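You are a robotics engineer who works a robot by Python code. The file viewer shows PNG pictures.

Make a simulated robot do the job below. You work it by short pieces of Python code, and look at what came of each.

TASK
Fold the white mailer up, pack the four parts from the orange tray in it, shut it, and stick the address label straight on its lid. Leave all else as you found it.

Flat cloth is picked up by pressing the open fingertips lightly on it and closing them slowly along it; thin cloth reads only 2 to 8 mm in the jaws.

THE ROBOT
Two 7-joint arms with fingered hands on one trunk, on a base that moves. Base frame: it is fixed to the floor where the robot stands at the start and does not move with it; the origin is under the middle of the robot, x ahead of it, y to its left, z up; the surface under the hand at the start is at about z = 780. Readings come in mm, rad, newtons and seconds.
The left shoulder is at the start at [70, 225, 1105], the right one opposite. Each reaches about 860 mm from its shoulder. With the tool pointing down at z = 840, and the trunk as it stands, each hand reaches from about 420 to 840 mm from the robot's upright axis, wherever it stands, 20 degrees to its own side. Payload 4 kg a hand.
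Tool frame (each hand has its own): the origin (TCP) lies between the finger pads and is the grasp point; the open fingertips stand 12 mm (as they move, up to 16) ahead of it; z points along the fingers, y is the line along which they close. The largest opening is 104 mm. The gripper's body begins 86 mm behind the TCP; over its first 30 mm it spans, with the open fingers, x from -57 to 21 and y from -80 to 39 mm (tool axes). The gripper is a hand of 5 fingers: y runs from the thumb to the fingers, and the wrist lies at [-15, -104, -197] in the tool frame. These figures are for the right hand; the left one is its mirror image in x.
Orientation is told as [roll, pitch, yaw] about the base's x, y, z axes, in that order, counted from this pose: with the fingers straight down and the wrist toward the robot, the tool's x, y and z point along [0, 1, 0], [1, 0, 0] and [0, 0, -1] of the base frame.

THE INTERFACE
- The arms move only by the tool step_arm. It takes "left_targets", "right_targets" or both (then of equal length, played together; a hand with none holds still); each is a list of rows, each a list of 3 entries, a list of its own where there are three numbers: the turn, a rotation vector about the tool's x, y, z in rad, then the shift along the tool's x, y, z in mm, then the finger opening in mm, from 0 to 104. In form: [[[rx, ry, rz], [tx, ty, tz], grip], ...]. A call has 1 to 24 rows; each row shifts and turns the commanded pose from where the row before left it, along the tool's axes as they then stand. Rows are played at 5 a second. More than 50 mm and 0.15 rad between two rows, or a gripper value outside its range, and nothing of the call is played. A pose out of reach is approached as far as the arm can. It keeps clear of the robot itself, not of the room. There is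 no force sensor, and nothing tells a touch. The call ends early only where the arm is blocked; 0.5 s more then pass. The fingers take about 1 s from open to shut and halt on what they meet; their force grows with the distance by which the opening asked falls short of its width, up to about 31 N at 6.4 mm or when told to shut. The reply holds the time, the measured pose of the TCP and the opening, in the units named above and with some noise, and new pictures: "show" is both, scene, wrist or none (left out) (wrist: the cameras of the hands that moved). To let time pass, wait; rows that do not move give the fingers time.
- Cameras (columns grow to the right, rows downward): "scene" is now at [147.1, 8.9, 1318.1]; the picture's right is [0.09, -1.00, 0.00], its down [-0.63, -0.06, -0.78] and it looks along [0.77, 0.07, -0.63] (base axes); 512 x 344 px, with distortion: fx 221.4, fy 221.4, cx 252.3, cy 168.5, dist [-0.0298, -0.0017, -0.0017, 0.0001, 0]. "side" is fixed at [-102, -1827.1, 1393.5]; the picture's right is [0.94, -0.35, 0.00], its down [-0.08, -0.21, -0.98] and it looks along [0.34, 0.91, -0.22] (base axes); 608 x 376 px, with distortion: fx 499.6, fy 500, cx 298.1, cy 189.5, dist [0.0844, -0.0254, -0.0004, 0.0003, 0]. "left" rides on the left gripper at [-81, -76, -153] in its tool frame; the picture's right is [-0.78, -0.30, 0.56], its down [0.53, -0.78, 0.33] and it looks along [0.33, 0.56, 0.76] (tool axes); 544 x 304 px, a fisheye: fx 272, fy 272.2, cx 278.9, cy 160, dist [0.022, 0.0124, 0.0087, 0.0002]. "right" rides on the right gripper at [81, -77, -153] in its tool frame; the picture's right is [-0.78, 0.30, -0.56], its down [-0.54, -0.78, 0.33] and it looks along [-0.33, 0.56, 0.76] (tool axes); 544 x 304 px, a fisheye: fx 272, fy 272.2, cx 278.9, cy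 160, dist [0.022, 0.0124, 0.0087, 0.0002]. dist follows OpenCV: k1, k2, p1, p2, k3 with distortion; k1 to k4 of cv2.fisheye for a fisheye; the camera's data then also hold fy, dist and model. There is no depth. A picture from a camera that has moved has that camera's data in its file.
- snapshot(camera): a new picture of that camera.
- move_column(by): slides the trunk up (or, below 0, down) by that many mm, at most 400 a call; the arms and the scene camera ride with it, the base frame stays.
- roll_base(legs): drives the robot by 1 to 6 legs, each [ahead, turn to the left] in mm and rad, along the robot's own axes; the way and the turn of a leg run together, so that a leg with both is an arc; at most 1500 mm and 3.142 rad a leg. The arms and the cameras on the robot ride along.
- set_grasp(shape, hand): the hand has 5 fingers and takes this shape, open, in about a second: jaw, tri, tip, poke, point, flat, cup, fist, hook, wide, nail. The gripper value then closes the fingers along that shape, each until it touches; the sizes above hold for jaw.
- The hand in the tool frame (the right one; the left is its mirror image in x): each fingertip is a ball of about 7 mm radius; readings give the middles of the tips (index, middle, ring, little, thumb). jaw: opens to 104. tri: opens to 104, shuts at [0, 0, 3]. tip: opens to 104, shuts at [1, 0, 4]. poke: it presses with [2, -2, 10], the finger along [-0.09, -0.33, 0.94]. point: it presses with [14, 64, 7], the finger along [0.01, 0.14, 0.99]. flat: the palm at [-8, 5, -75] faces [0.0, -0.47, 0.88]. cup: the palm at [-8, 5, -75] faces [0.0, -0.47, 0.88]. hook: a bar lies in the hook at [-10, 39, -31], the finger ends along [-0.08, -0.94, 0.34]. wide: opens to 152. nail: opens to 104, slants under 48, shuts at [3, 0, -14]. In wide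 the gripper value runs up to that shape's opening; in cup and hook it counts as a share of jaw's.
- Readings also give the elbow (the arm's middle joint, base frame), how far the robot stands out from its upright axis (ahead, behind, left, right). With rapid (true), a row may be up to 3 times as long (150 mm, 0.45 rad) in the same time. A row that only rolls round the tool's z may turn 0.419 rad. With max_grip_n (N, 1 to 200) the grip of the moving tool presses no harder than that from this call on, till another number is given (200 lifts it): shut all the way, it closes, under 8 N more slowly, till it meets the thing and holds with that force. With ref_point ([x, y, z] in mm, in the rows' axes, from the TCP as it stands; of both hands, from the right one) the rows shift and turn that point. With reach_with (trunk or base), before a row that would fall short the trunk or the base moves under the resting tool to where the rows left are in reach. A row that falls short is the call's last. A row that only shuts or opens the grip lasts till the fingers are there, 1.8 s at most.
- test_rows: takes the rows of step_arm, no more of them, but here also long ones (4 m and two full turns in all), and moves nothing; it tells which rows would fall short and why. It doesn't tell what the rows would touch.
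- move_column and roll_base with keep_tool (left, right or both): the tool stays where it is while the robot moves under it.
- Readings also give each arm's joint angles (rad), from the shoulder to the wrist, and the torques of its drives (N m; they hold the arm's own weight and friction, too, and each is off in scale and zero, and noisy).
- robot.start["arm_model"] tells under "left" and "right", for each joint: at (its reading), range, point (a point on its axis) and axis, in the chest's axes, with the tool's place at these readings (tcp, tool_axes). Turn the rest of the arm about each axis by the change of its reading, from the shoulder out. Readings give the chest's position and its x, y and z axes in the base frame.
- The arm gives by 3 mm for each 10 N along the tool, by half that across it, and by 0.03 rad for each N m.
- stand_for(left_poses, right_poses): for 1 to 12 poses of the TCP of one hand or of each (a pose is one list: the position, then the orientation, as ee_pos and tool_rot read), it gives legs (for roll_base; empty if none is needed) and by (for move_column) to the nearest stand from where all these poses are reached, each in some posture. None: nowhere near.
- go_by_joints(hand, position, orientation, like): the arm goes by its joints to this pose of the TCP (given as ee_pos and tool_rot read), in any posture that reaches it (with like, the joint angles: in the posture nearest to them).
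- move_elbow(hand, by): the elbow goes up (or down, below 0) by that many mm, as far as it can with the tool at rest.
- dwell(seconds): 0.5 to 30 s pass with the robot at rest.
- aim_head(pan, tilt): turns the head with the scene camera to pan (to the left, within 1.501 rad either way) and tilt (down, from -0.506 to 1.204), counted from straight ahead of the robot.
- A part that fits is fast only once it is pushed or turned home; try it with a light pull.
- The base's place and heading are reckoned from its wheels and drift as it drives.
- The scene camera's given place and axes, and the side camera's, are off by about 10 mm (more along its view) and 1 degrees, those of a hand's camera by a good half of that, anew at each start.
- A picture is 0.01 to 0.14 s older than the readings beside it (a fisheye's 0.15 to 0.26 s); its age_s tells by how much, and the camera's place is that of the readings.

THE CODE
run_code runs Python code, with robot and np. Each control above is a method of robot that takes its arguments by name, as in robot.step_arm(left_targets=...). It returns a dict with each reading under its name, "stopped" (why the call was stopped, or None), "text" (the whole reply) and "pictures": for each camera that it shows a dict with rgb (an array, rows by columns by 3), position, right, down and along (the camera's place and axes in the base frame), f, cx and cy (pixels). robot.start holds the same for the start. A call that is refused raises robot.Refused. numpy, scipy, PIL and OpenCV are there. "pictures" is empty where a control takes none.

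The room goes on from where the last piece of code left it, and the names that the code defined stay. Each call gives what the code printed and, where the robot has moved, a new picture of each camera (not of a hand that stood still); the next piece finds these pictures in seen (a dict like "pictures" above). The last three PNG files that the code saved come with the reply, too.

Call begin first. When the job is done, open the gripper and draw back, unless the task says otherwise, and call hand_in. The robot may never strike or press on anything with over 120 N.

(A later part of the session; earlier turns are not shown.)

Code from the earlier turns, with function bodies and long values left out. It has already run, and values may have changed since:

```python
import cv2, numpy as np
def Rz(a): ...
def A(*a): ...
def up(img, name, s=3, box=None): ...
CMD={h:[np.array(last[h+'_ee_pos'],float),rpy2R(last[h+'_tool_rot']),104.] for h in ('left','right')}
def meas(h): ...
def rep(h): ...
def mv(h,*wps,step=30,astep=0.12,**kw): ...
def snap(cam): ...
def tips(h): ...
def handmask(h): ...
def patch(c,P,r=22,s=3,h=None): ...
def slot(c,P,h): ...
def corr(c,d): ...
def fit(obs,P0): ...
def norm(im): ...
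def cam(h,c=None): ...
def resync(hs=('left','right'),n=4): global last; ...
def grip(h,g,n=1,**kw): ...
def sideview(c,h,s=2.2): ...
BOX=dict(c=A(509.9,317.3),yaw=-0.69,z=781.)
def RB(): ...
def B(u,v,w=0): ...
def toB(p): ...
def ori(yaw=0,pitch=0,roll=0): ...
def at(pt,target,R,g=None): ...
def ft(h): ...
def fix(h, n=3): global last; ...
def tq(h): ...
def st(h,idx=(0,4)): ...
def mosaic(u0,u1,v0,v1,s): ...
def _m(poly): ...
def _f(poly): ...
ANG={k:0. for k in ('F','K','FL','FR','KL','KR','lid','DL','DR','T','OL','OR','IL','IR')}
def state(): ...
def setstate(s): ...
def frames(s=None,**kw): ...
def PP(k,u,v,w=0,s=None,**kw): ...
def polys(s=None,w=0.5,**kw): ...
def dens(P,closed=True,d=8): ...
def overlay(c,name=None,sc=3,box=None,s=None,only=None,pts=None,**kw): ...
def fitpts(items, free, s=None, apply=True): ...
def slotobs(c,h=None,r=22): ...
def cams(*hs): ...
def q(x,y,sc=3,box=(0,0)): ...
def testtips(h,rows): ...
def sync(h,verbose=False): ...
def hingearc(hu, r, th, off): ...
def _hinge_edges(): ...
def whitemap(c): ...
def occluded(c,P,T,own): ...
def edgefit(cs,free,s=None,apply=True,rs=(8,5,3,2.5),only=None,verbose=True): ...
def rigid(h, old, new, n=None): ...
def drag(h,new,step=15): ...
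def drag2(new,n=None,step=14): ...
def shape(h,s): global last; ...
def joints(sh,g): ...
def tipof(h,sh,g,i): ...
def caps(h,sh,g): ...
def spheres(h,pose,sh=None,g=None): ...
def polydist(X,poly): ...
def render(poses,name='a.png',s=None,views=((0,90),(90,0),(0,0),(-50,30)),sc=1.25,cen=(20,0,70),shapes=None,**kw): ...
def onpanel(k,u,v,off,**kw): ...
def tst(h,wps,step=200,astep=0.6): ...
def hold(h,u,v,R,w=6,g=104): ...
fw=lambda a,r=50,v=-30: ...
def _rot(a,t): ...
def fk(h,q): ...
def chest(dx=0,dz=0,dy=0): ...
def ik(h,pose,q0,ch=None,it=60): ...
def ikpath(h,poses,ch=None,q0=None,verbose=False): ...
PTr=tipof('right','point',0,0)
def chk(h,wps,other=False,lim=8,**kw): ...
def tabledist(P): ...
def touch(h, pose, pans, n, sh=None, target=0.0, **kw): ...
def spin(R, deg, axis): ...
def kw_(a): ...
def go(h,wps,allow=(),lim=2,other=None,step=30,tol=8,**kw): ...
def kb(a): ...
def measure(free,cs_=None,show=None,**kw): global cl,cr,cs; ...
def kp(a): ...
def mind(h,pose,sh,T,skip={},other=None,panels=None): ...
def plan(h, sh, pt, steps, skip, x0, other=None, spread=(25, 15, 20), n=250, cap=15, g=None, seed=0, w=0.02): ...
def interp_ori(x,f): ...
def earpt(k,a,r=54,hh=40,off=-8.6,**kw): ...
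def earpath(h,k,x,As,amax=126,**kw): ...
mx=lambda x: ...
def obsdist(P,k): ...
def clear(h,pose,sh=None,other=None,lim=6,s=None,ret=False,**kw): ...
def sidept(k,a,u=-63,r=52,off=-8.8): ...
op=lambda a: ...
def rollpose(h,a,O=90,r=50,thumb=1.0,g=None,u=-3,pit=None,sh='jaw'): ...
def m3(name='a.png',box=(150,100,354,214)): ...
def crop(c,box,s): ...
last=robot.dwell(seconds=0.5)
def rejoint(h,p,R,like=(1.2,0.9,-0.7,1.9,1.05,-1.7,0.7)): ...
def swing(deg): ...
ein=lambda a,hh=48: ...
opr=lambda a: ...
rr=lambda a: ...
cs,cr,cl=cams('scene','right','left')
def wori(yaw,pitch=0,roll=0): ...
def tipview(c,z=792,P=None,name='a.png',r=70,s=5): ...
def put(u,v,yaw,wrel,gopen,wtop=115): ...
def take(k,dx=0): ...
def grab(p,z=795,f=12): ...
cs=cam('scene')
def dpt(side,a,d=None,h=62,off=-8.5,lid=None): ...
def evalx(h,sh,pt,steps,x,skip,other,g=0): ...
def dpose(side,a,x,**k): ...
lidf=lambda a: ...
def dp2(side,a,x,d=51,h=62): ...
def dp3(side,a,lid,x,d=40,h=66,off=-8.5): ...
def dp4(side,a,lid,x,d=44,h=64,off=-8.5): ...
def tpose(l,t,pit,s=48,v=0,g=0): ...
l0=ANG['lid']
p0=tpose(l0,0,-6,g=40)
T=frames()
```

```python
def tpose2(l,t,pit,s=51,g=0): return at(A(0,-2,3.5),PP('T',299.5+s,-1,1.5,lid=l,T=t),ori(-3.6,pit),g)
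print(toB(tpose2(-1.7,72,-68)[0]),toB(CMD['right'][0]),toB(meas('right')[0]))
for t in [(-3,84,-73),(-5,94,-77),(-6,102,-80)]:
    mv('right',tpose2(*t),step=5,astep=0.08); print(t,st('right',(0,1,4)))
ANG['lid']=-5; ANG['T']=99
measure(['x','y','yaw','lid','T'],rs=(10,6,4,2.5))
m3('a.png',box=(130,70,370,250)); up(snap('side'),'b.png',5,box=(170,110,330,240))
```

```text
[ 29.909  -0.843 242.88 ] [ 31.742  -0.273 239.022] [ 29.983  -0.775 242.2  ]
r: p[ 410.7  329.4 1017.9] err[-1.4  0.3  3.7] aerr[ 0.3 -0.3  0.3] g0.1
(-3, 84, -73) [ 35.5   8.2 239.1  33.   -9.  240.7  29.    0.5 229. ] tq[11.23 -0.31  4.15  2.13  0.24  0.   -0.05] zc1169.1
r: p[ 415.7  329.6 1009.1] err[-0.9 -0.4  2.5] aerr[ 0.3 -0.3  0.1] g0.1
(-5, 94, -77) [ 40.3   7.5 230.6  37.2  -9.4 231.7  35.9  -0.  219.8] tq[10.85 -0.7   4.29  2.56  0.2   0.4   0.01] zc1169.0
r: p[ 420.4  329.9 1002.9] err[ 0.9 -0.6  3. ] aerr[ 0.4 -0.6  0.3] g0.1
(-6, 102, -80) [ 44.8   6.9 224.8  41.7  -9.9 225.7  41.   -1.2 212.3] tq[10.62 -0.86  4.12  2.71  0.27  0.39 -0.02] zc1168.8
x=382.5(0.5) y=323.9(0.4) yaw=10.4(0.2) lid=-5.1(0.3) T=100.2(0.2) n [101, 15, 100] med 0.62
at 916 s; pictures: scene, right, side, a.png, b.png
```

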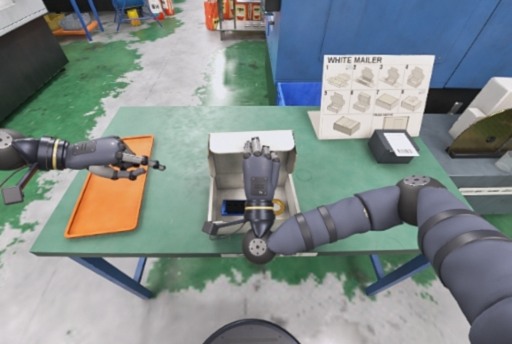

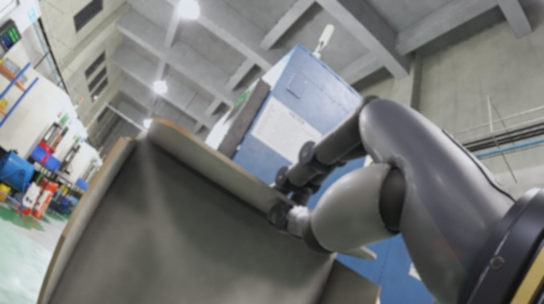

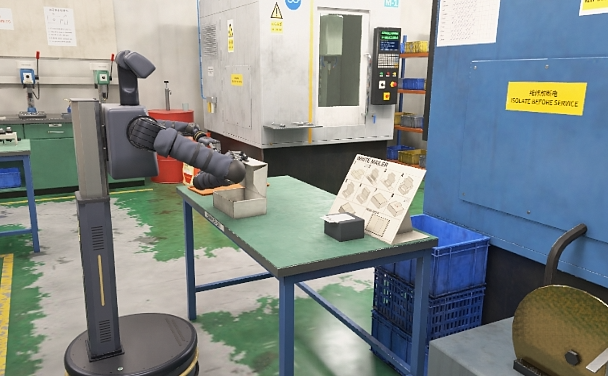

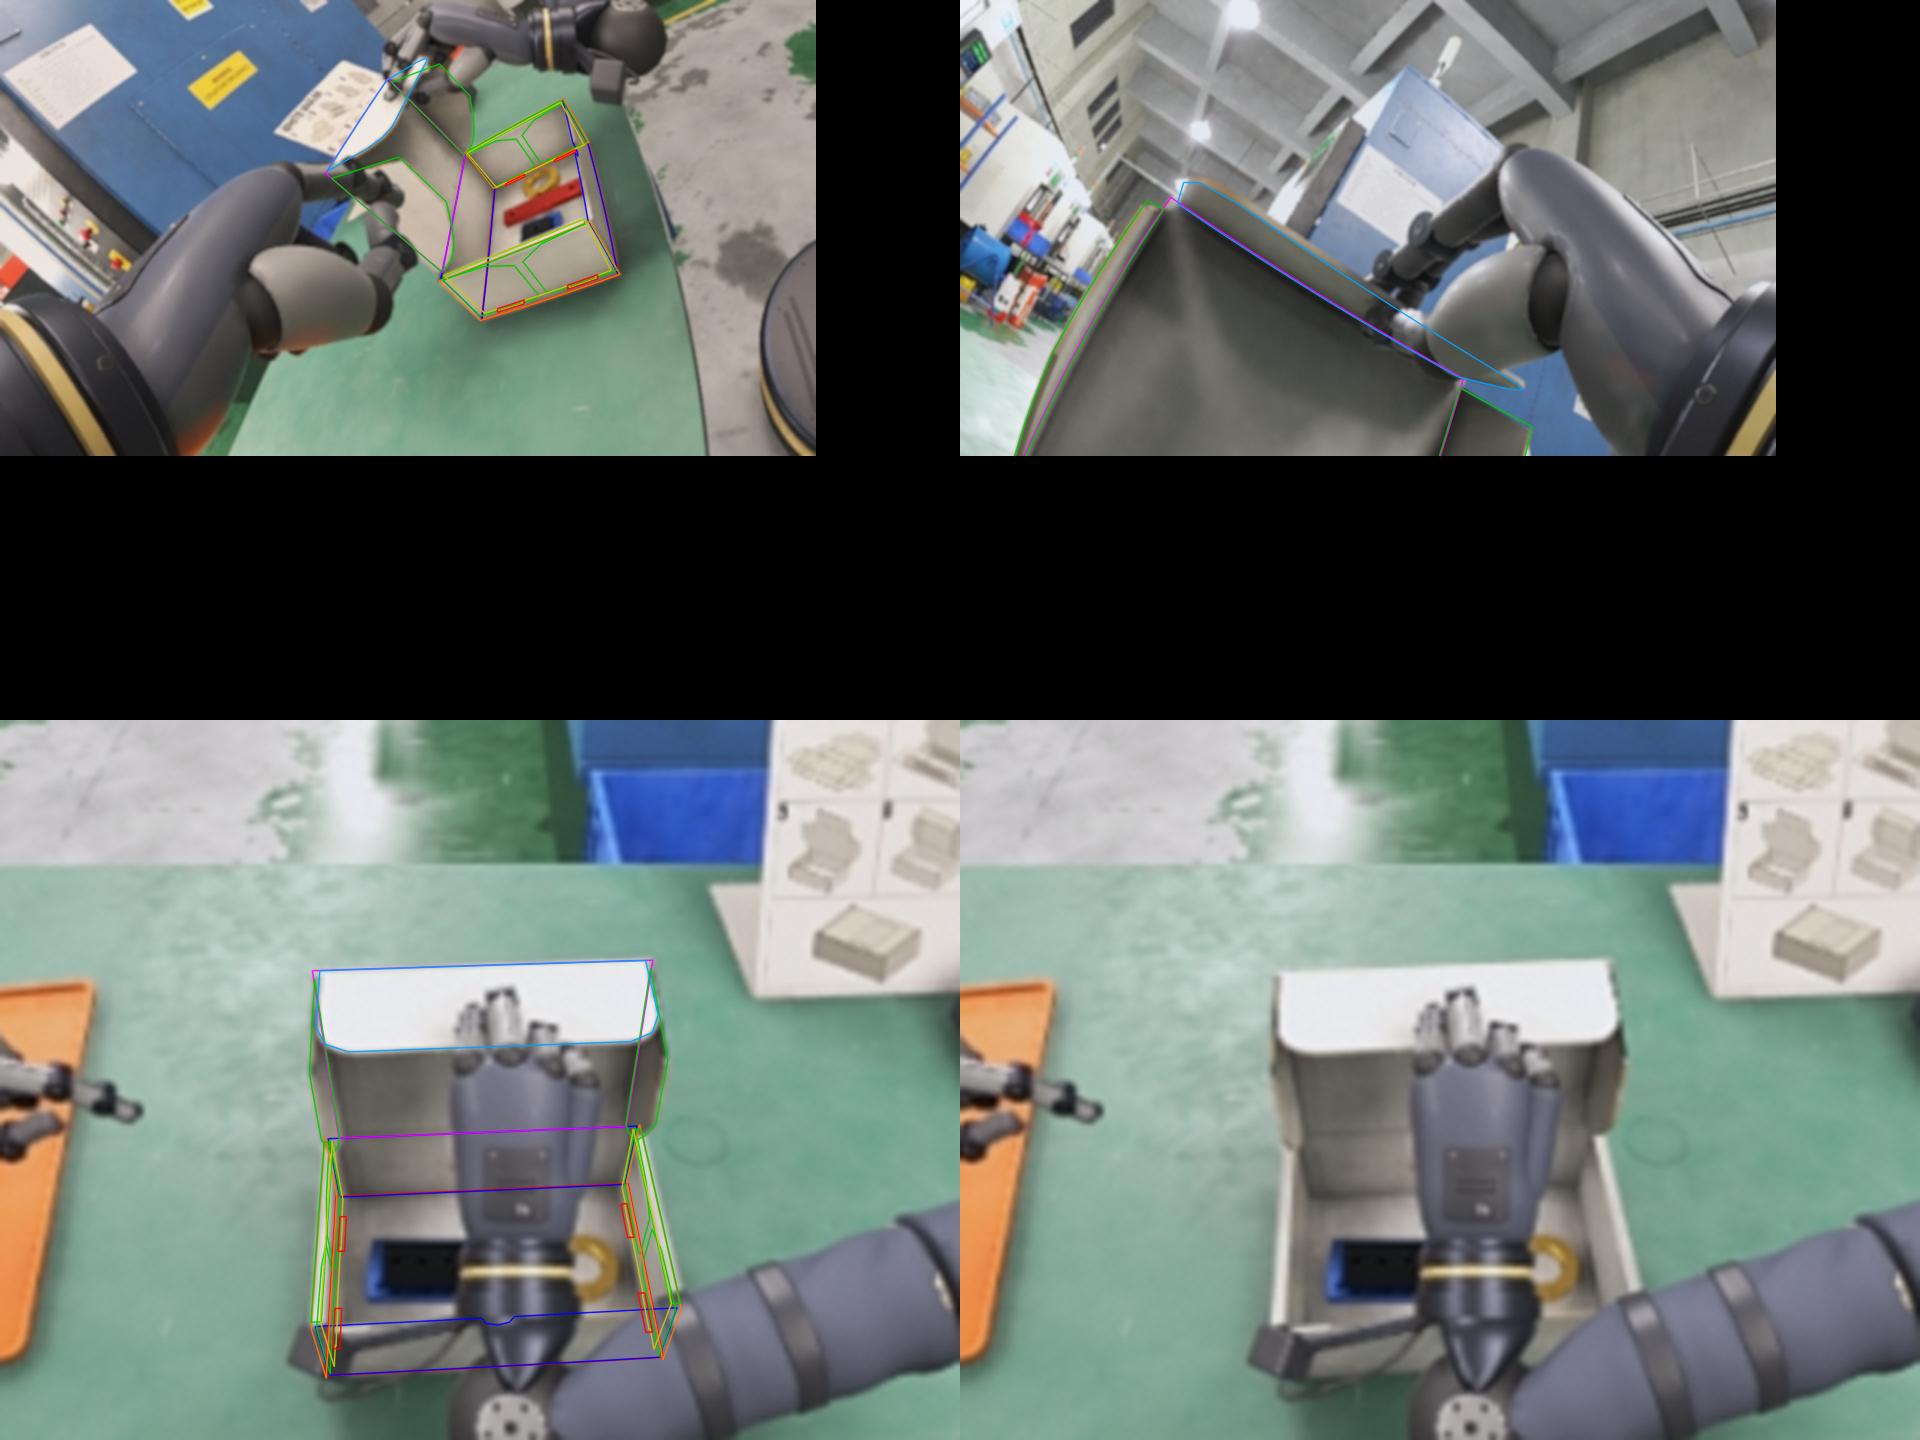

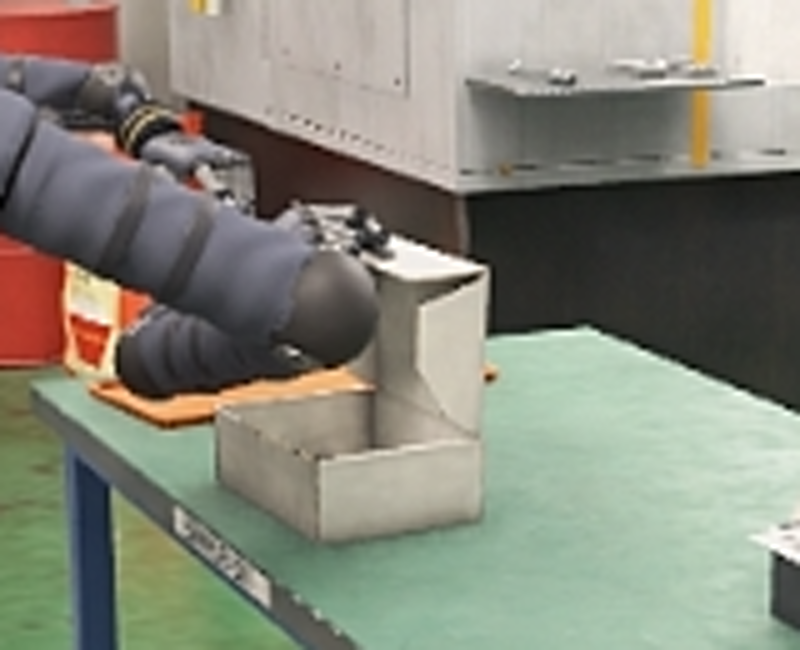

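```python
BOX['c']=A(382,324)
mv('right',*[tpose2(*t) for t in [(-3,88,-74),(0,76,-70),(2,66,-66)]],step=6,astep=0.08)
grip('right',36,1)
R=CMD['right'][1]; p=CMD['right'][0]
mv('right',(p-R[:,2]*60,),step=15)
ANG['lid']=2; ANG['T']=64
go('right',[(B(-90,-130,300),ori(35,-45),30),(B(-40,-230,270),ori(70,-20),0)],step=35)
measure(['x','y','yaw','lid','T'],rs=(10,6,4,2.5))
m3('a.png',box=(130,70,370,250)); up(snap('side'),'b.png',5,box=(170,110,330,240)); print(last['right_joint angles'],last['left_joint angles'])
```

```text
r: p[ 403.6  327.6 1025.6] err[ 0.7  0.6 -0.3] aerr[-0.  -0.1 -0.1] g0.1
r: p[ 348.1  320.4 1051.4] err[-0.4 -0.1  1.1] aerr[-0.  -0.2 -0.2] g36.3
TEST: right hand would fall short: row 2, 3, 4, 5, 6, 7, 8, 9, 10, 11, 12, 13, 14 (row 2: joint 4 at its end (1 is at the shoulder); short by 8.0 mm and 0.035 rad; another posture of the arm reaches the last pose; with reach_with the robot looks for a place from which the rows are in reach)
right fingertips at the last pose, as now bent (base frame): [[381.0, 117.0, 1056.0], [397.0, 114.0, 1056.0], [405.0, 62.0, 1100.0], [415.0, 56.0, 1106.0], [380.0, 68.0, 1039.0]]
Traceback (most recent call last):
  File "code130", line 7, in <module>
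    go('right',[(B(-90,-130,300),ori(35,-45),30),(B(-40,-230,270),ori(70,-20),0)],step=35)
    ~~^^^^^^^^^^^^^^^^^^^^^^^^^^^^^^^^^^^^^^^^^^^^^^^^^^^^^^^^^^^^^^^^^^^^^^^^^^^^^^^^^^^^
  File "code54", line 24, in go
    return mv(h,*wps,step=step,tol=tol,**kw)
RuntimeError: out of reach (chunk 0)
at 921 s; pictures: scene, right, side
```

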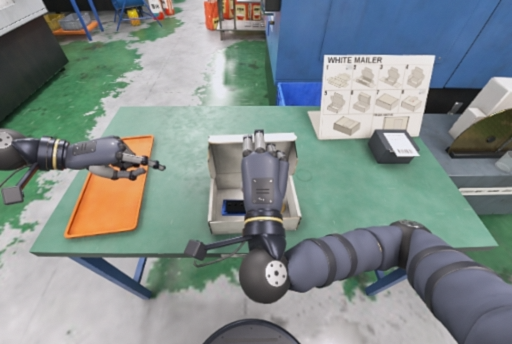

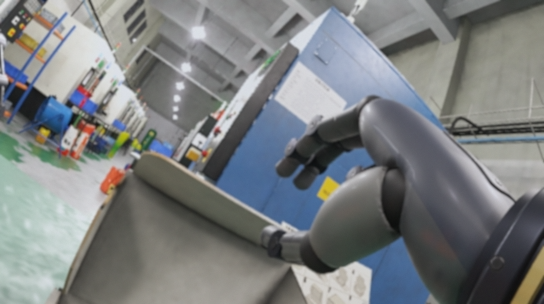

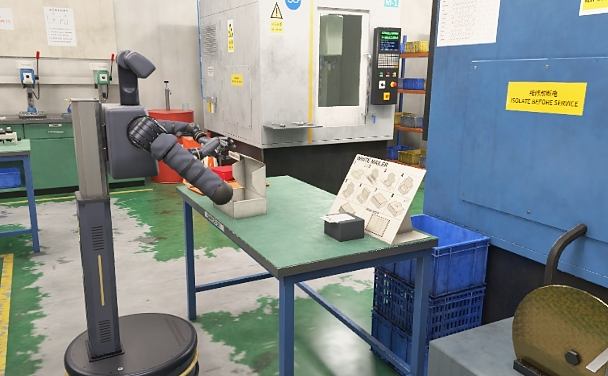

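```python
wps=[(B(-25,0,320),ori(25,-40),30),(B(10,-110,320),ori(55,-25),10),(B(30,-230,260),ori(70,-15),0)]
print(chk('right',wps,other=None),tst('right',wps))
go('right',wps,step=35)
shape('right','point')
measure(['x','y','yaw','lid','T'],rs=(10,6,4,2.5))
m3('a.png',box=(130,70,370,250)); up(snap('side'),'b.png',5,box=(170,110,330,240)); print(last['right_joint angles'],last['left_joint angles'])
```

```text
clear every row is in reach
r: p[ 455.   103.  1040.9] err[ 1.9 -0.2 -0.1] aerr[ 0.4 -0.2 -0. ] g0.0
x=383.5(0.3) y=323.0(0.3) yaw=10.5(0.1) lid=-1.6(0.2) T=67.8(0.5) n [134, 143, 140] med 0.67
[1.021, 1.005, -0.691, 1.672, 1.925, -1.306, -0.742] [0.792, 1.415, -0.922, 1.902, 2.409, -0.838, -1.213]
at 927 s; pictures: scene, right, side, a.png, b.png
```

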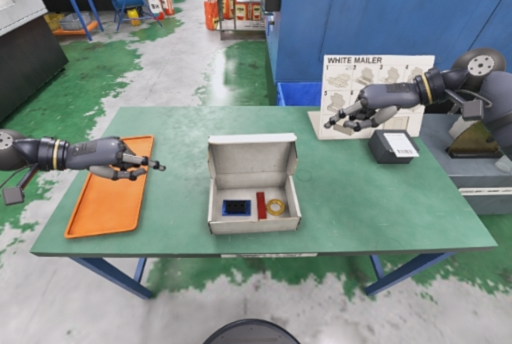

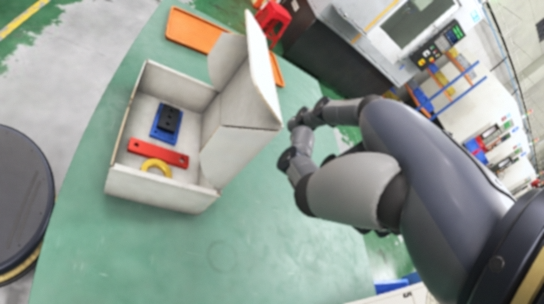

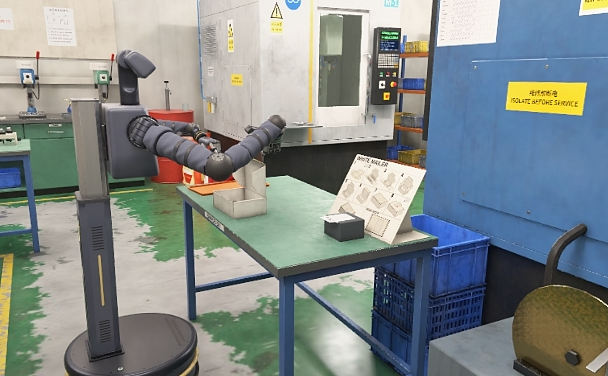

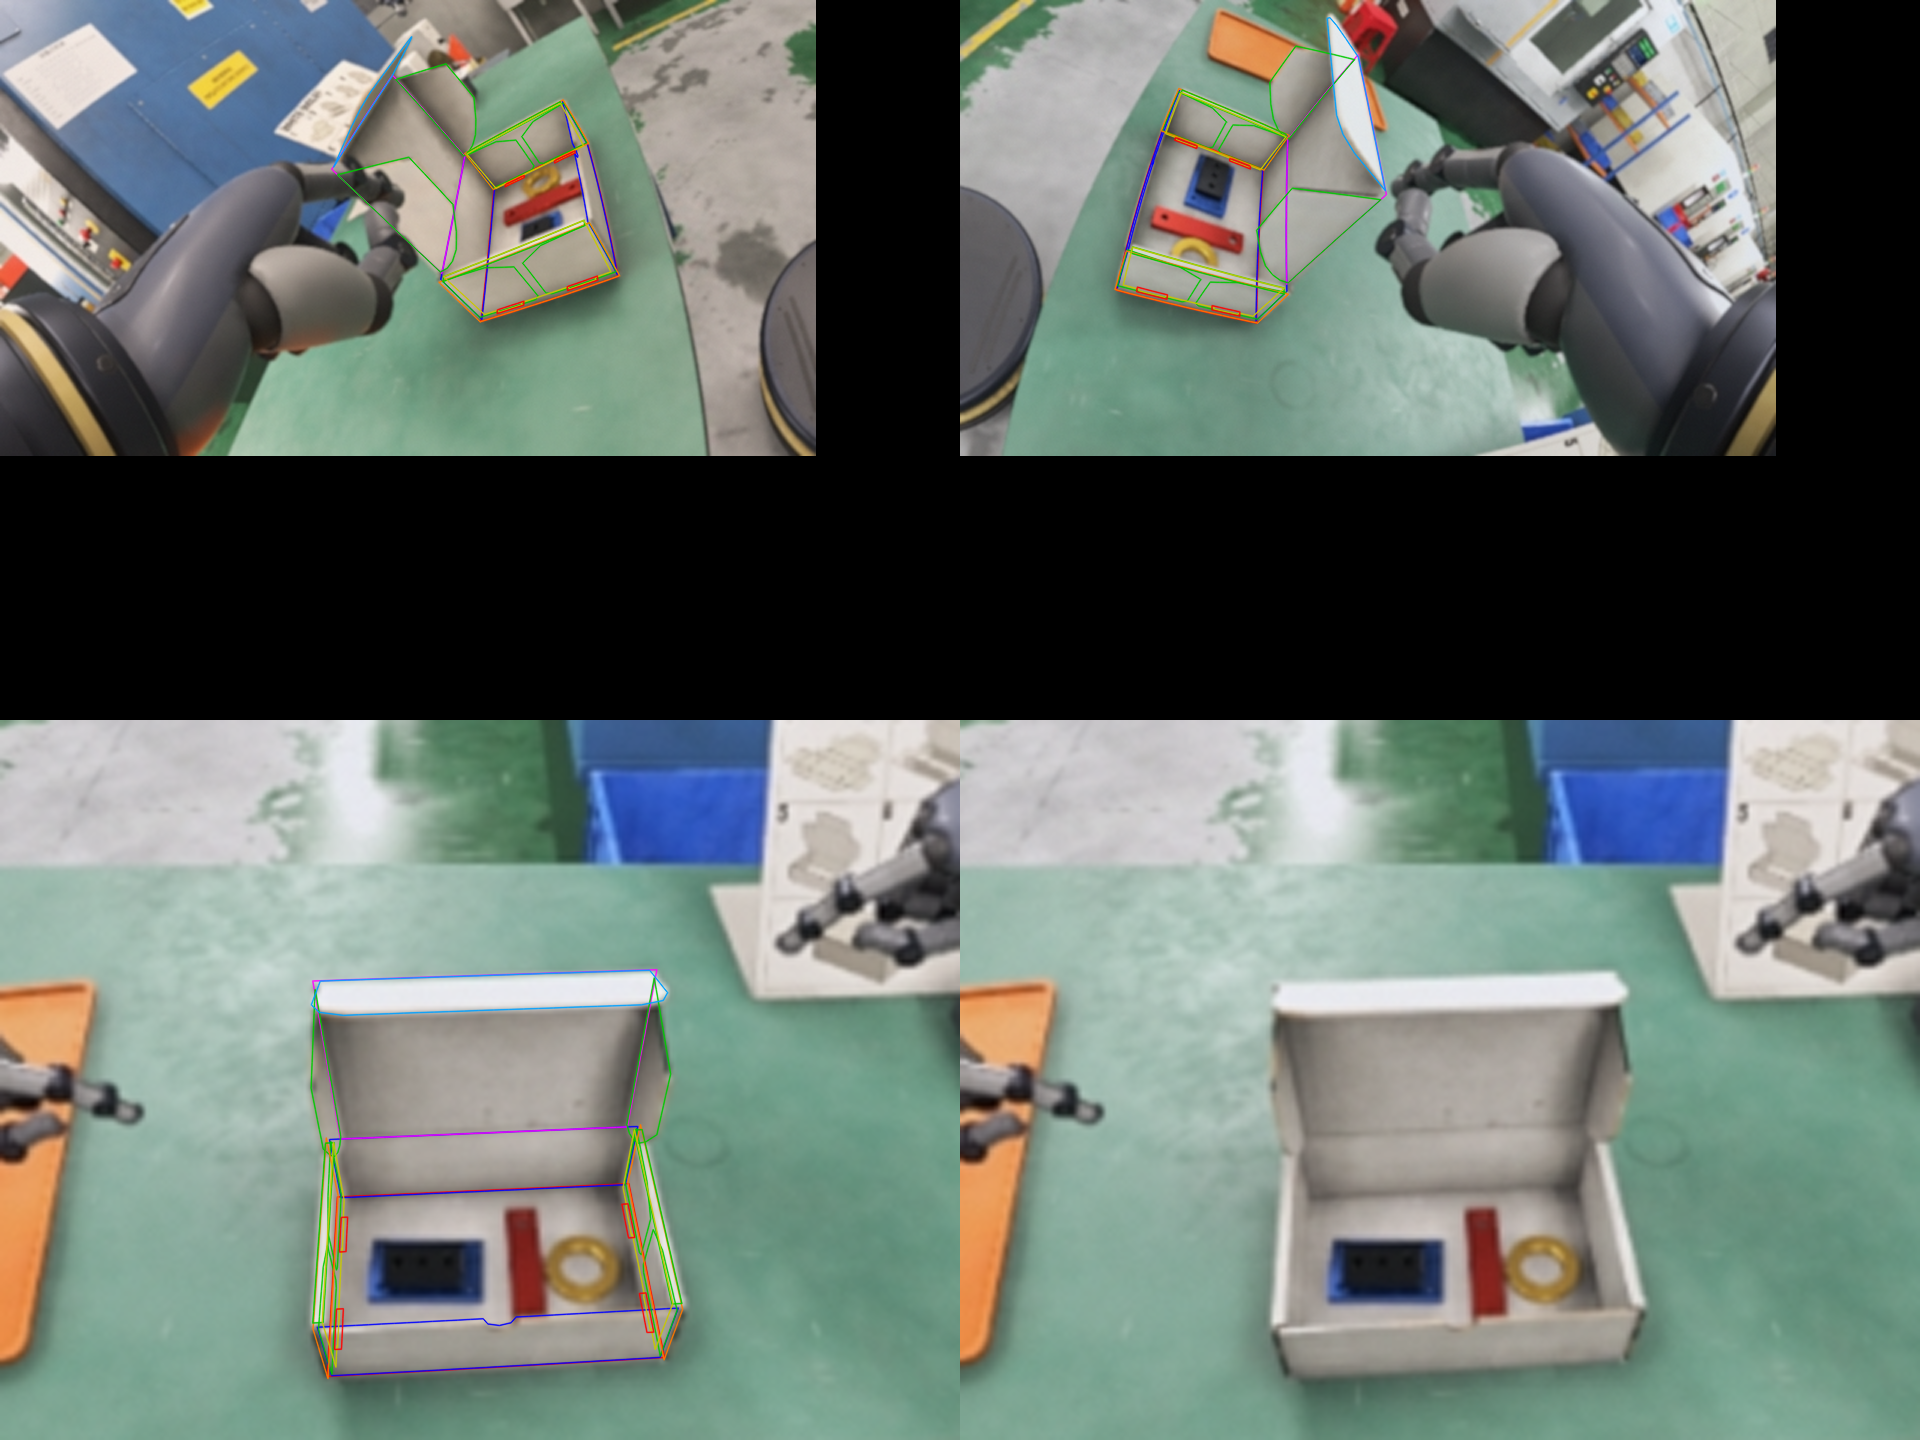

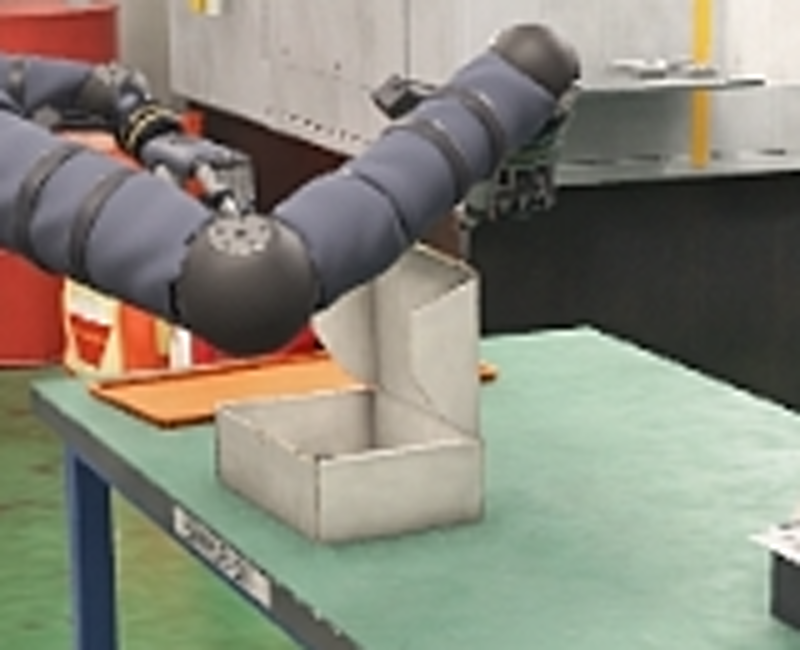

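```python
def lpt(l,h=125,v=-45,off=-8.5,**kw): return PP('lid',150.5+h,v,off,lid=l,**kw),dict(lid=l,**kw)
steps=[lpt(l) for l in (-2,10,22,34,46,58,70,80)]
xC=plan('right','point',PTr,steps,{'lid':['i3']},(55,5,25,55,-15,0),g=0,n=300,cap=10,w=0.04)
for x in [xC,(60,5,25,60,-10,0),(65,0,25,60,-10,0),(55,10,25,55,-10,0)]:
    ps=evalx('right','point',PTr,steps,x,{'lid':['i3']},None)
    p0=ps[0]; pre=[(p0[0]+RB()@A(15,-60,60),p0[1]),(p0[0]+RB()@A(10,0,40),),(p0[0]+RB()@A(10,0,0),)]
    print('   ',tst('right',pre+ps),chk('right',pre))
```

```text
[ 51.  35.  50.  55. -10.  -0.] [(7.0, 'lid/i2'), (8.0, 'lid/i2'), (9.0, 'lid/i2'), (9.0, 'lid/i2'), (10.0, 'lid/i2'), (10.0, 'lid/i2'), (10.0, 'lid/i2'), (10.0, 'lid/i2')]
ik 0/0.20 0/0.34 0/0.47 0/0.59 0/0.64 0/0.47 0/0.33 0/0.25
[ 51.076  35.417  49.55   54.779 -10.302  -0.026] [(7, 'lid/i2'), (8, 'lid/i2'), (9, 'lid/i2'), (9, 'lid/i2'), (10, 'lid/i2'), (10, 'lid/i2'), (10, 'lid/i2'), (10, 'lid/i2')]
   ik 0/0.20 0/0.34 0/0.47 0/0.59 0/0.64 0/0.47 0/0.33 0/0.25
    every row is in reach clear
[ 60.   5.  25.  60. -10.   0.] [(-10, 'T/t2'), (-8, 'T/t2'), (-4, 'T/t2'), (-2, 'T/t2'), (1, 'T/t2'), (4, 'T/t2'), (7, 'lid/t2'), (10, 'lid/t2')]
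   ik 0/0.53 0/0.62 0/0.70 0/0.67 0/0.53 0/0.43 0/0.35 0/0.31
    every row is in reach lid:t2/-6.1/out T:t2/-6.1/out DR:t2/4.4/in
[ 65.   0.  25.  60. -10.   0.] [(-9, 'T/t3'), (-11, 'T/t2'), (-8, 'T/t2'), (-5, 'lid/t2'), (-2, 'T/t2'), (2, 'lid/t2'), (6, 'lid/t2'), (10, 'lid/t2')]
   ik 0/0.51 0/0.60 0/0.69 0/0.70 0/0.56 0/0.44 0/0.36 0/0.31
    every row is in reach lid:t2/-5.6/out DR:t2/-0.2/in T:t2/-5.6/out
[ 55.  10.  25.  55. -10.   0.] [(-8, 'T/t2'), (-4, 'T/t2'), (-1, 'T/t2'), (2, 'T/t2'), (4, 'T/t2'), (6, 'T/t2'), (9, 'lid/t2'), (10, 'lid/i2')]
   ik 0/0.53 0/0.63 0/0.71 0/0.62 0/0.48 0/0.37 0/0.29 0/0.25
    every row is in reach T:t2/-3.1/out lid:t2/-1.3/in
at 927 s; pictures: scene, side
```

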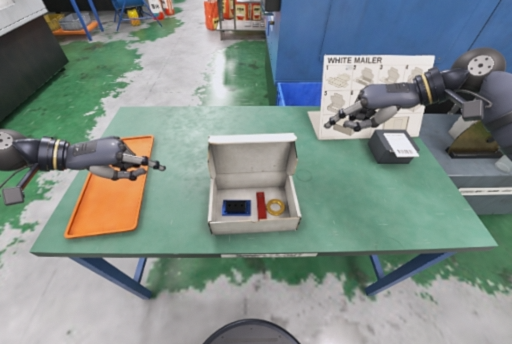

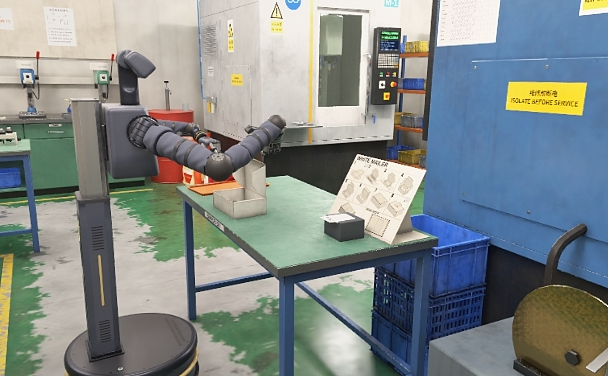

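```python
def cpose(l,x=None,**k): return at(PTr,lpt(l,**k)[0],interp_ori(xC,np.clip((l+2)/82,0,1)),0)
p0=cpose(-2)
go('right',[(p0[0]+RB()@A(15,-60,60),p0[1]),(p0[0]+RB()@A(10,0,40),),(p0[0]+RB()@A(10,0,0),)],step=35)
print(st('right',(0,)),last['right_joint angles'],last['right_elbow'])
for l in (0,10,18,24,30):
    mv('right',cpose(l),step=10,verbose=False); print(l,st('right',(0,)),np.round(toB(lpt(l)[0])))
ANG['lid']=29
measure(['x','y','yaw','lid'],rs=(10,6,4,2.5))
m3('a.png',box=(130,70,370,250)); up(snap('side'),'b.png',5,box=(170,110,330,240))
```

```text
r: p[ 471.8  241.5 1007.8] err[ 1.1 -0.5  0.5] aerr[-0.   0.1 -0.1] g0.0
[101.5 -46.5 198.8] tq[20.98  0.57  4.79  3.31  0.57  0.13 -0.05] zc1162.0 [1.428, 0.269, -1.112, 0.698, 1.85, -1.868, 0.115] [323.4, 22.1, 1124.3]
0 [ 86.9 -47.1 200.4] tq[19.96  0.    5.66  2.97  0.76  0.07  0.02] zc1160.6 [ 85. -45. 200.]
10 [ 65.  -45.3 198.8] tq[19.07  0.41  6.46  3.44  0.83  0.2   0.02] zc1164.5 [ 63. -45. 200.]
18 [ 48.1 -44.5 196. ] tq[17.68  0.27  6.57  2.87  0.67  0.04 -0.04] zc1164.5 [ 46. -45. 197.]
24 [ 36.7 -45.6 191.8] tq[16.8   1.2   6.58  2.96  0.6   0.09 -0.09] zc1164.5 [ 33. -45. 193.]
30 [ 23.6 -45.1 186.6] tq[15.67  1.48  6.36  2.72  0.52 -0.01 -0.07] zc1164.5 [ 21. -45. 188.]
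x=382.4(0.3) y=323.2(0.3) yaw=10.4(0.2) lid=26.3(0.1) n [120, 19, 110] med 0.71
at 935 s; pictures: scene, right, side, a.png, b.png
```

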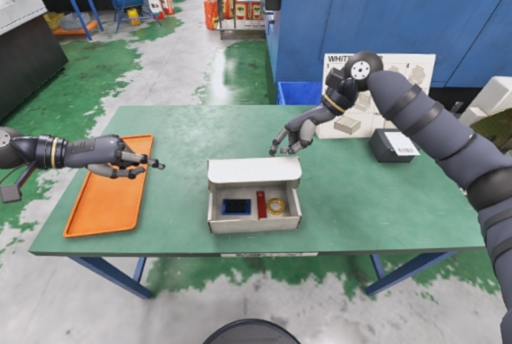

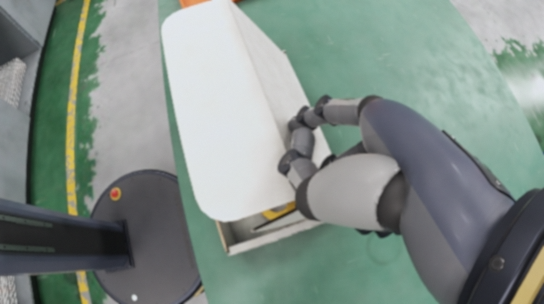

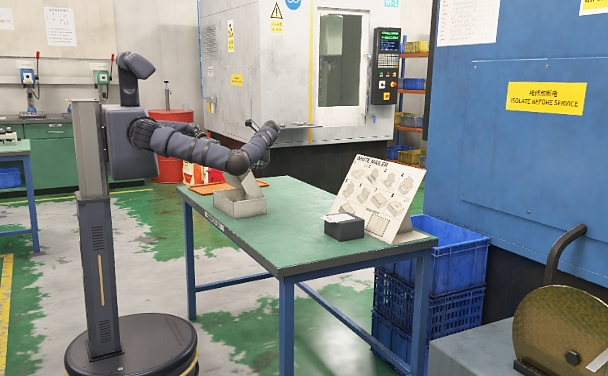

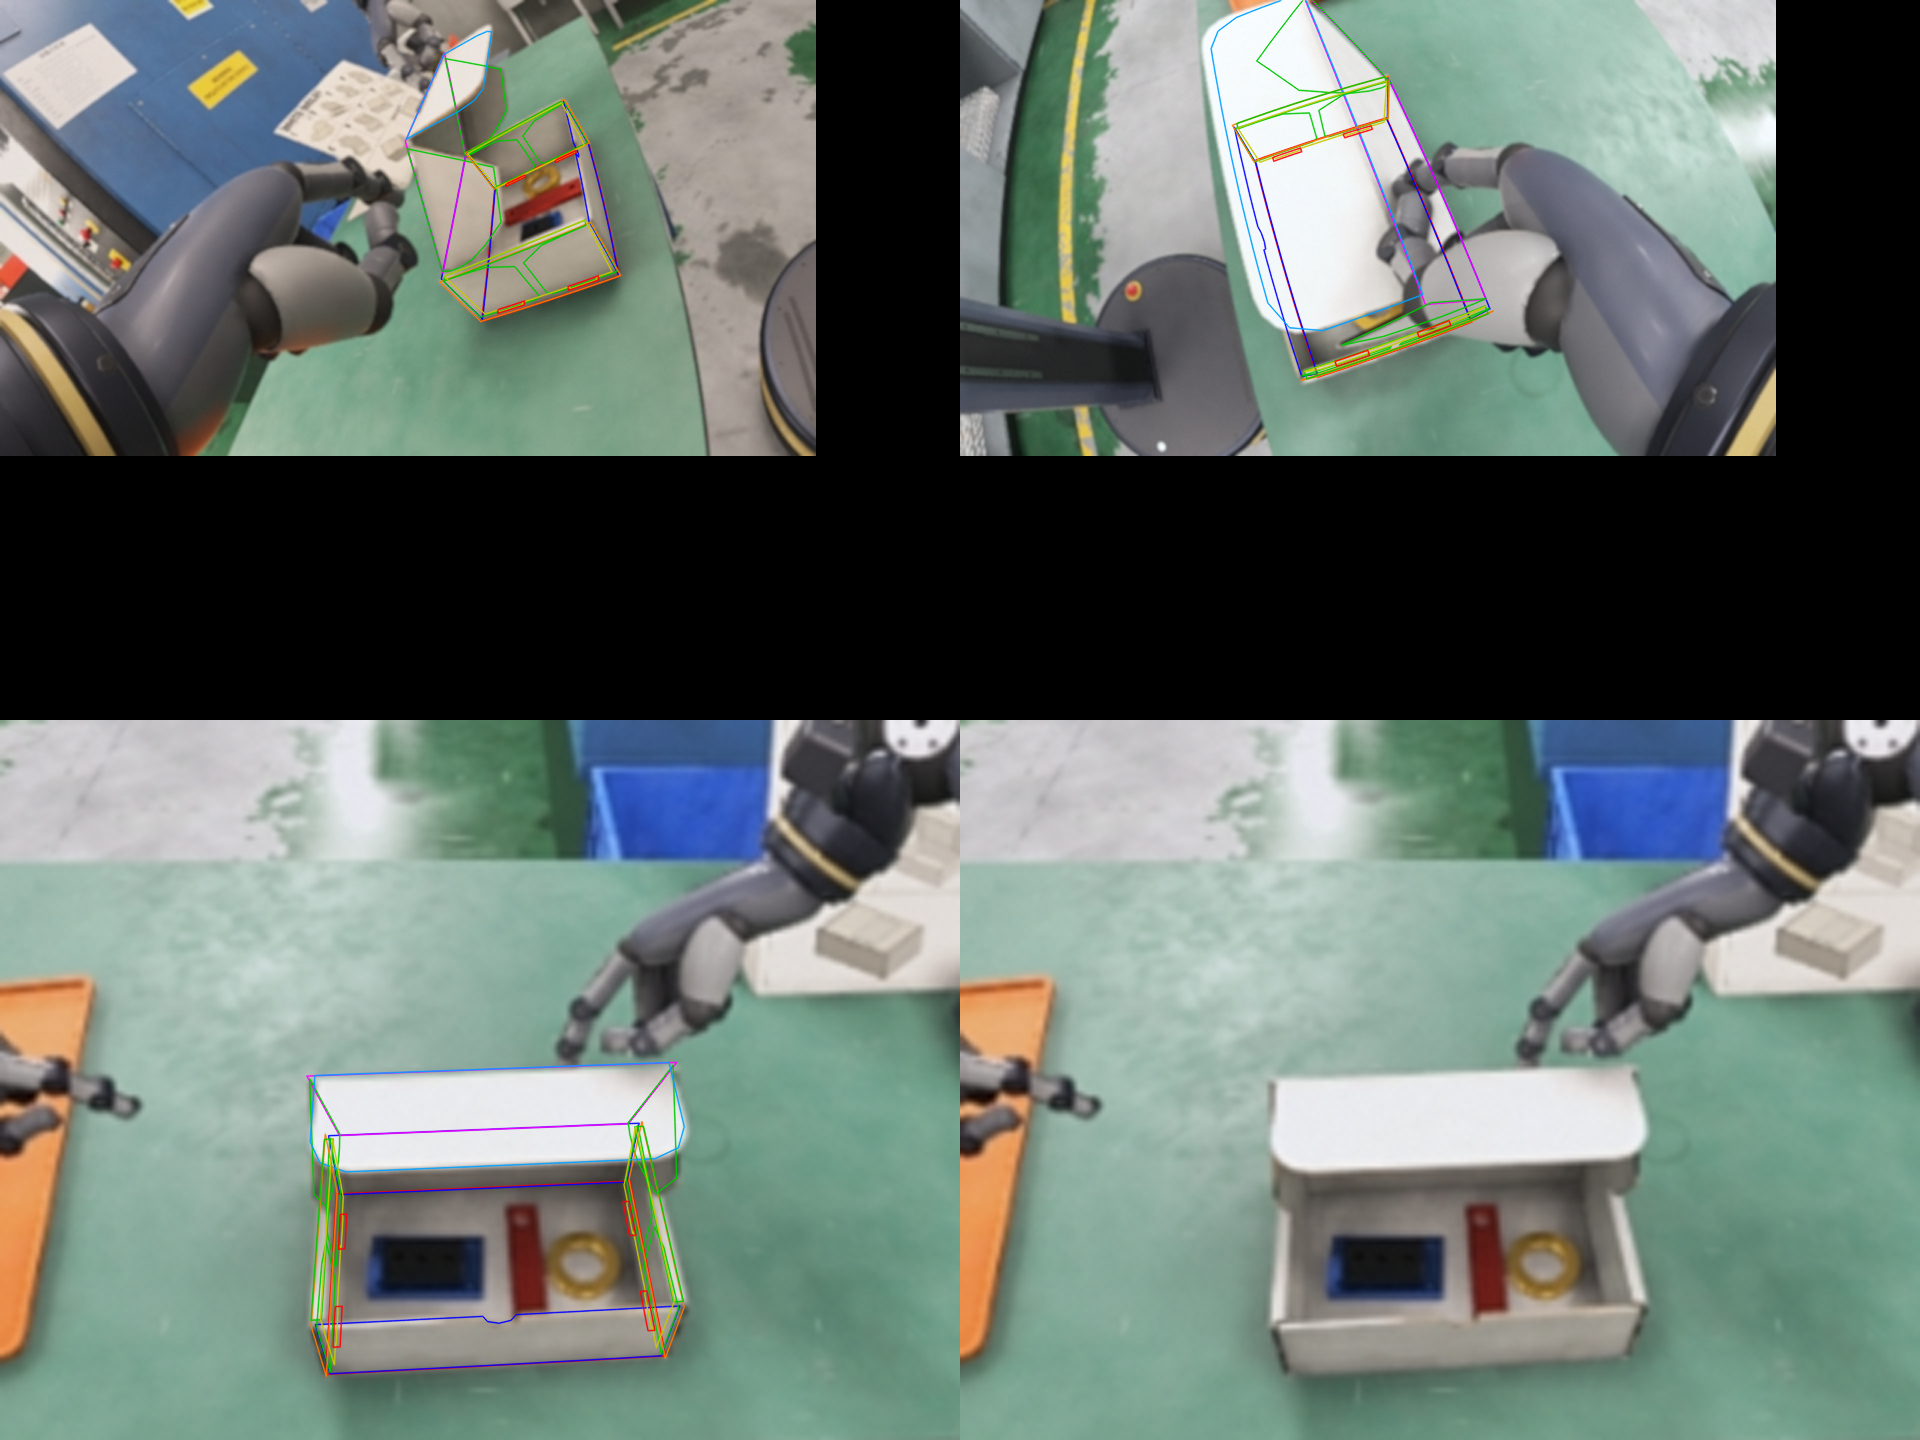

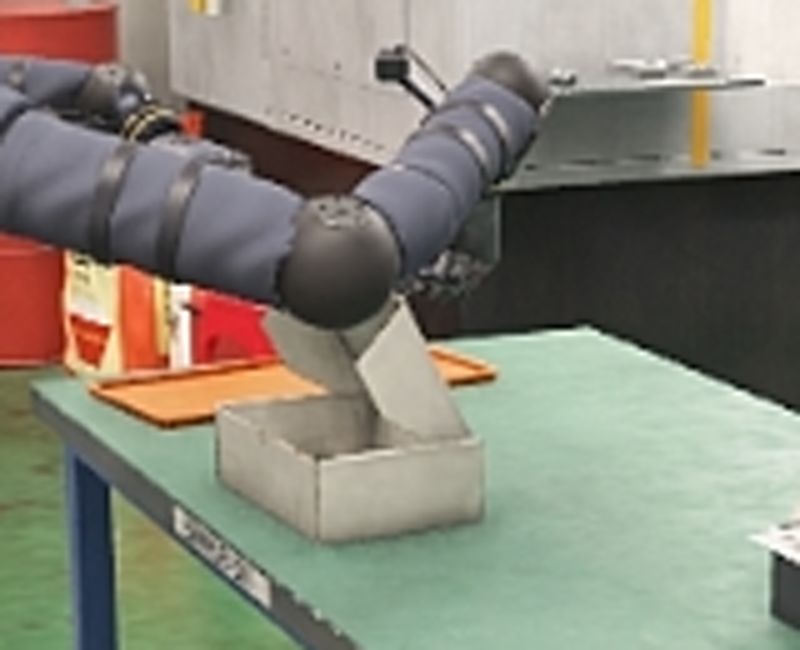

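```python
for l in (36,42,48,54):
    mv('right',cpose(l),step=7,verbose=False,tol=6); print(l,st('right',(0,)),np.round(toB(lpt(l)[0])))
ANG['lid']=51
measure(['x','y','yaw','lid','T'],rs=(10,6,4,2.5))
m3('a.png',box=(130,90,370,260)); up(snap('side'),'b.png',5,box=(170,110,330,240))
```

```text
36 [ 11.6 -46.1 180.4] tq[14.97  1.64  6.47  2.79  0.65  0.13 -0.06] zc1164.5 [ 10. -45. 181.]
42 [  0.8 -44.6 174.8] tq[14.28  2.02  6.84  3.28  0.64  0.35 -0.07] zc1163.3 [ -1. -45. 174.]
48 [ -8.7 -44.5 163.8] tq[12.89  2.39  6.35  3.32  0.49  0.55 -0.03] zc1163.3 [-11. -45. 165.]
54 [-18.2 -44.3 154.6] tq[12.28  2.84  6.51  3.    0.34  0.4   0.02] zc1163.3 [-20. -45. 155.]
x=382.0(0.3) y=323.3(0.3) yaw=10.4(0.1) lid=52.8(0.2) T=56.9(0.6) n [83, 50, 58] med 0.49
at 940 s; pictures: scene, right, side, a.png, b.png
```

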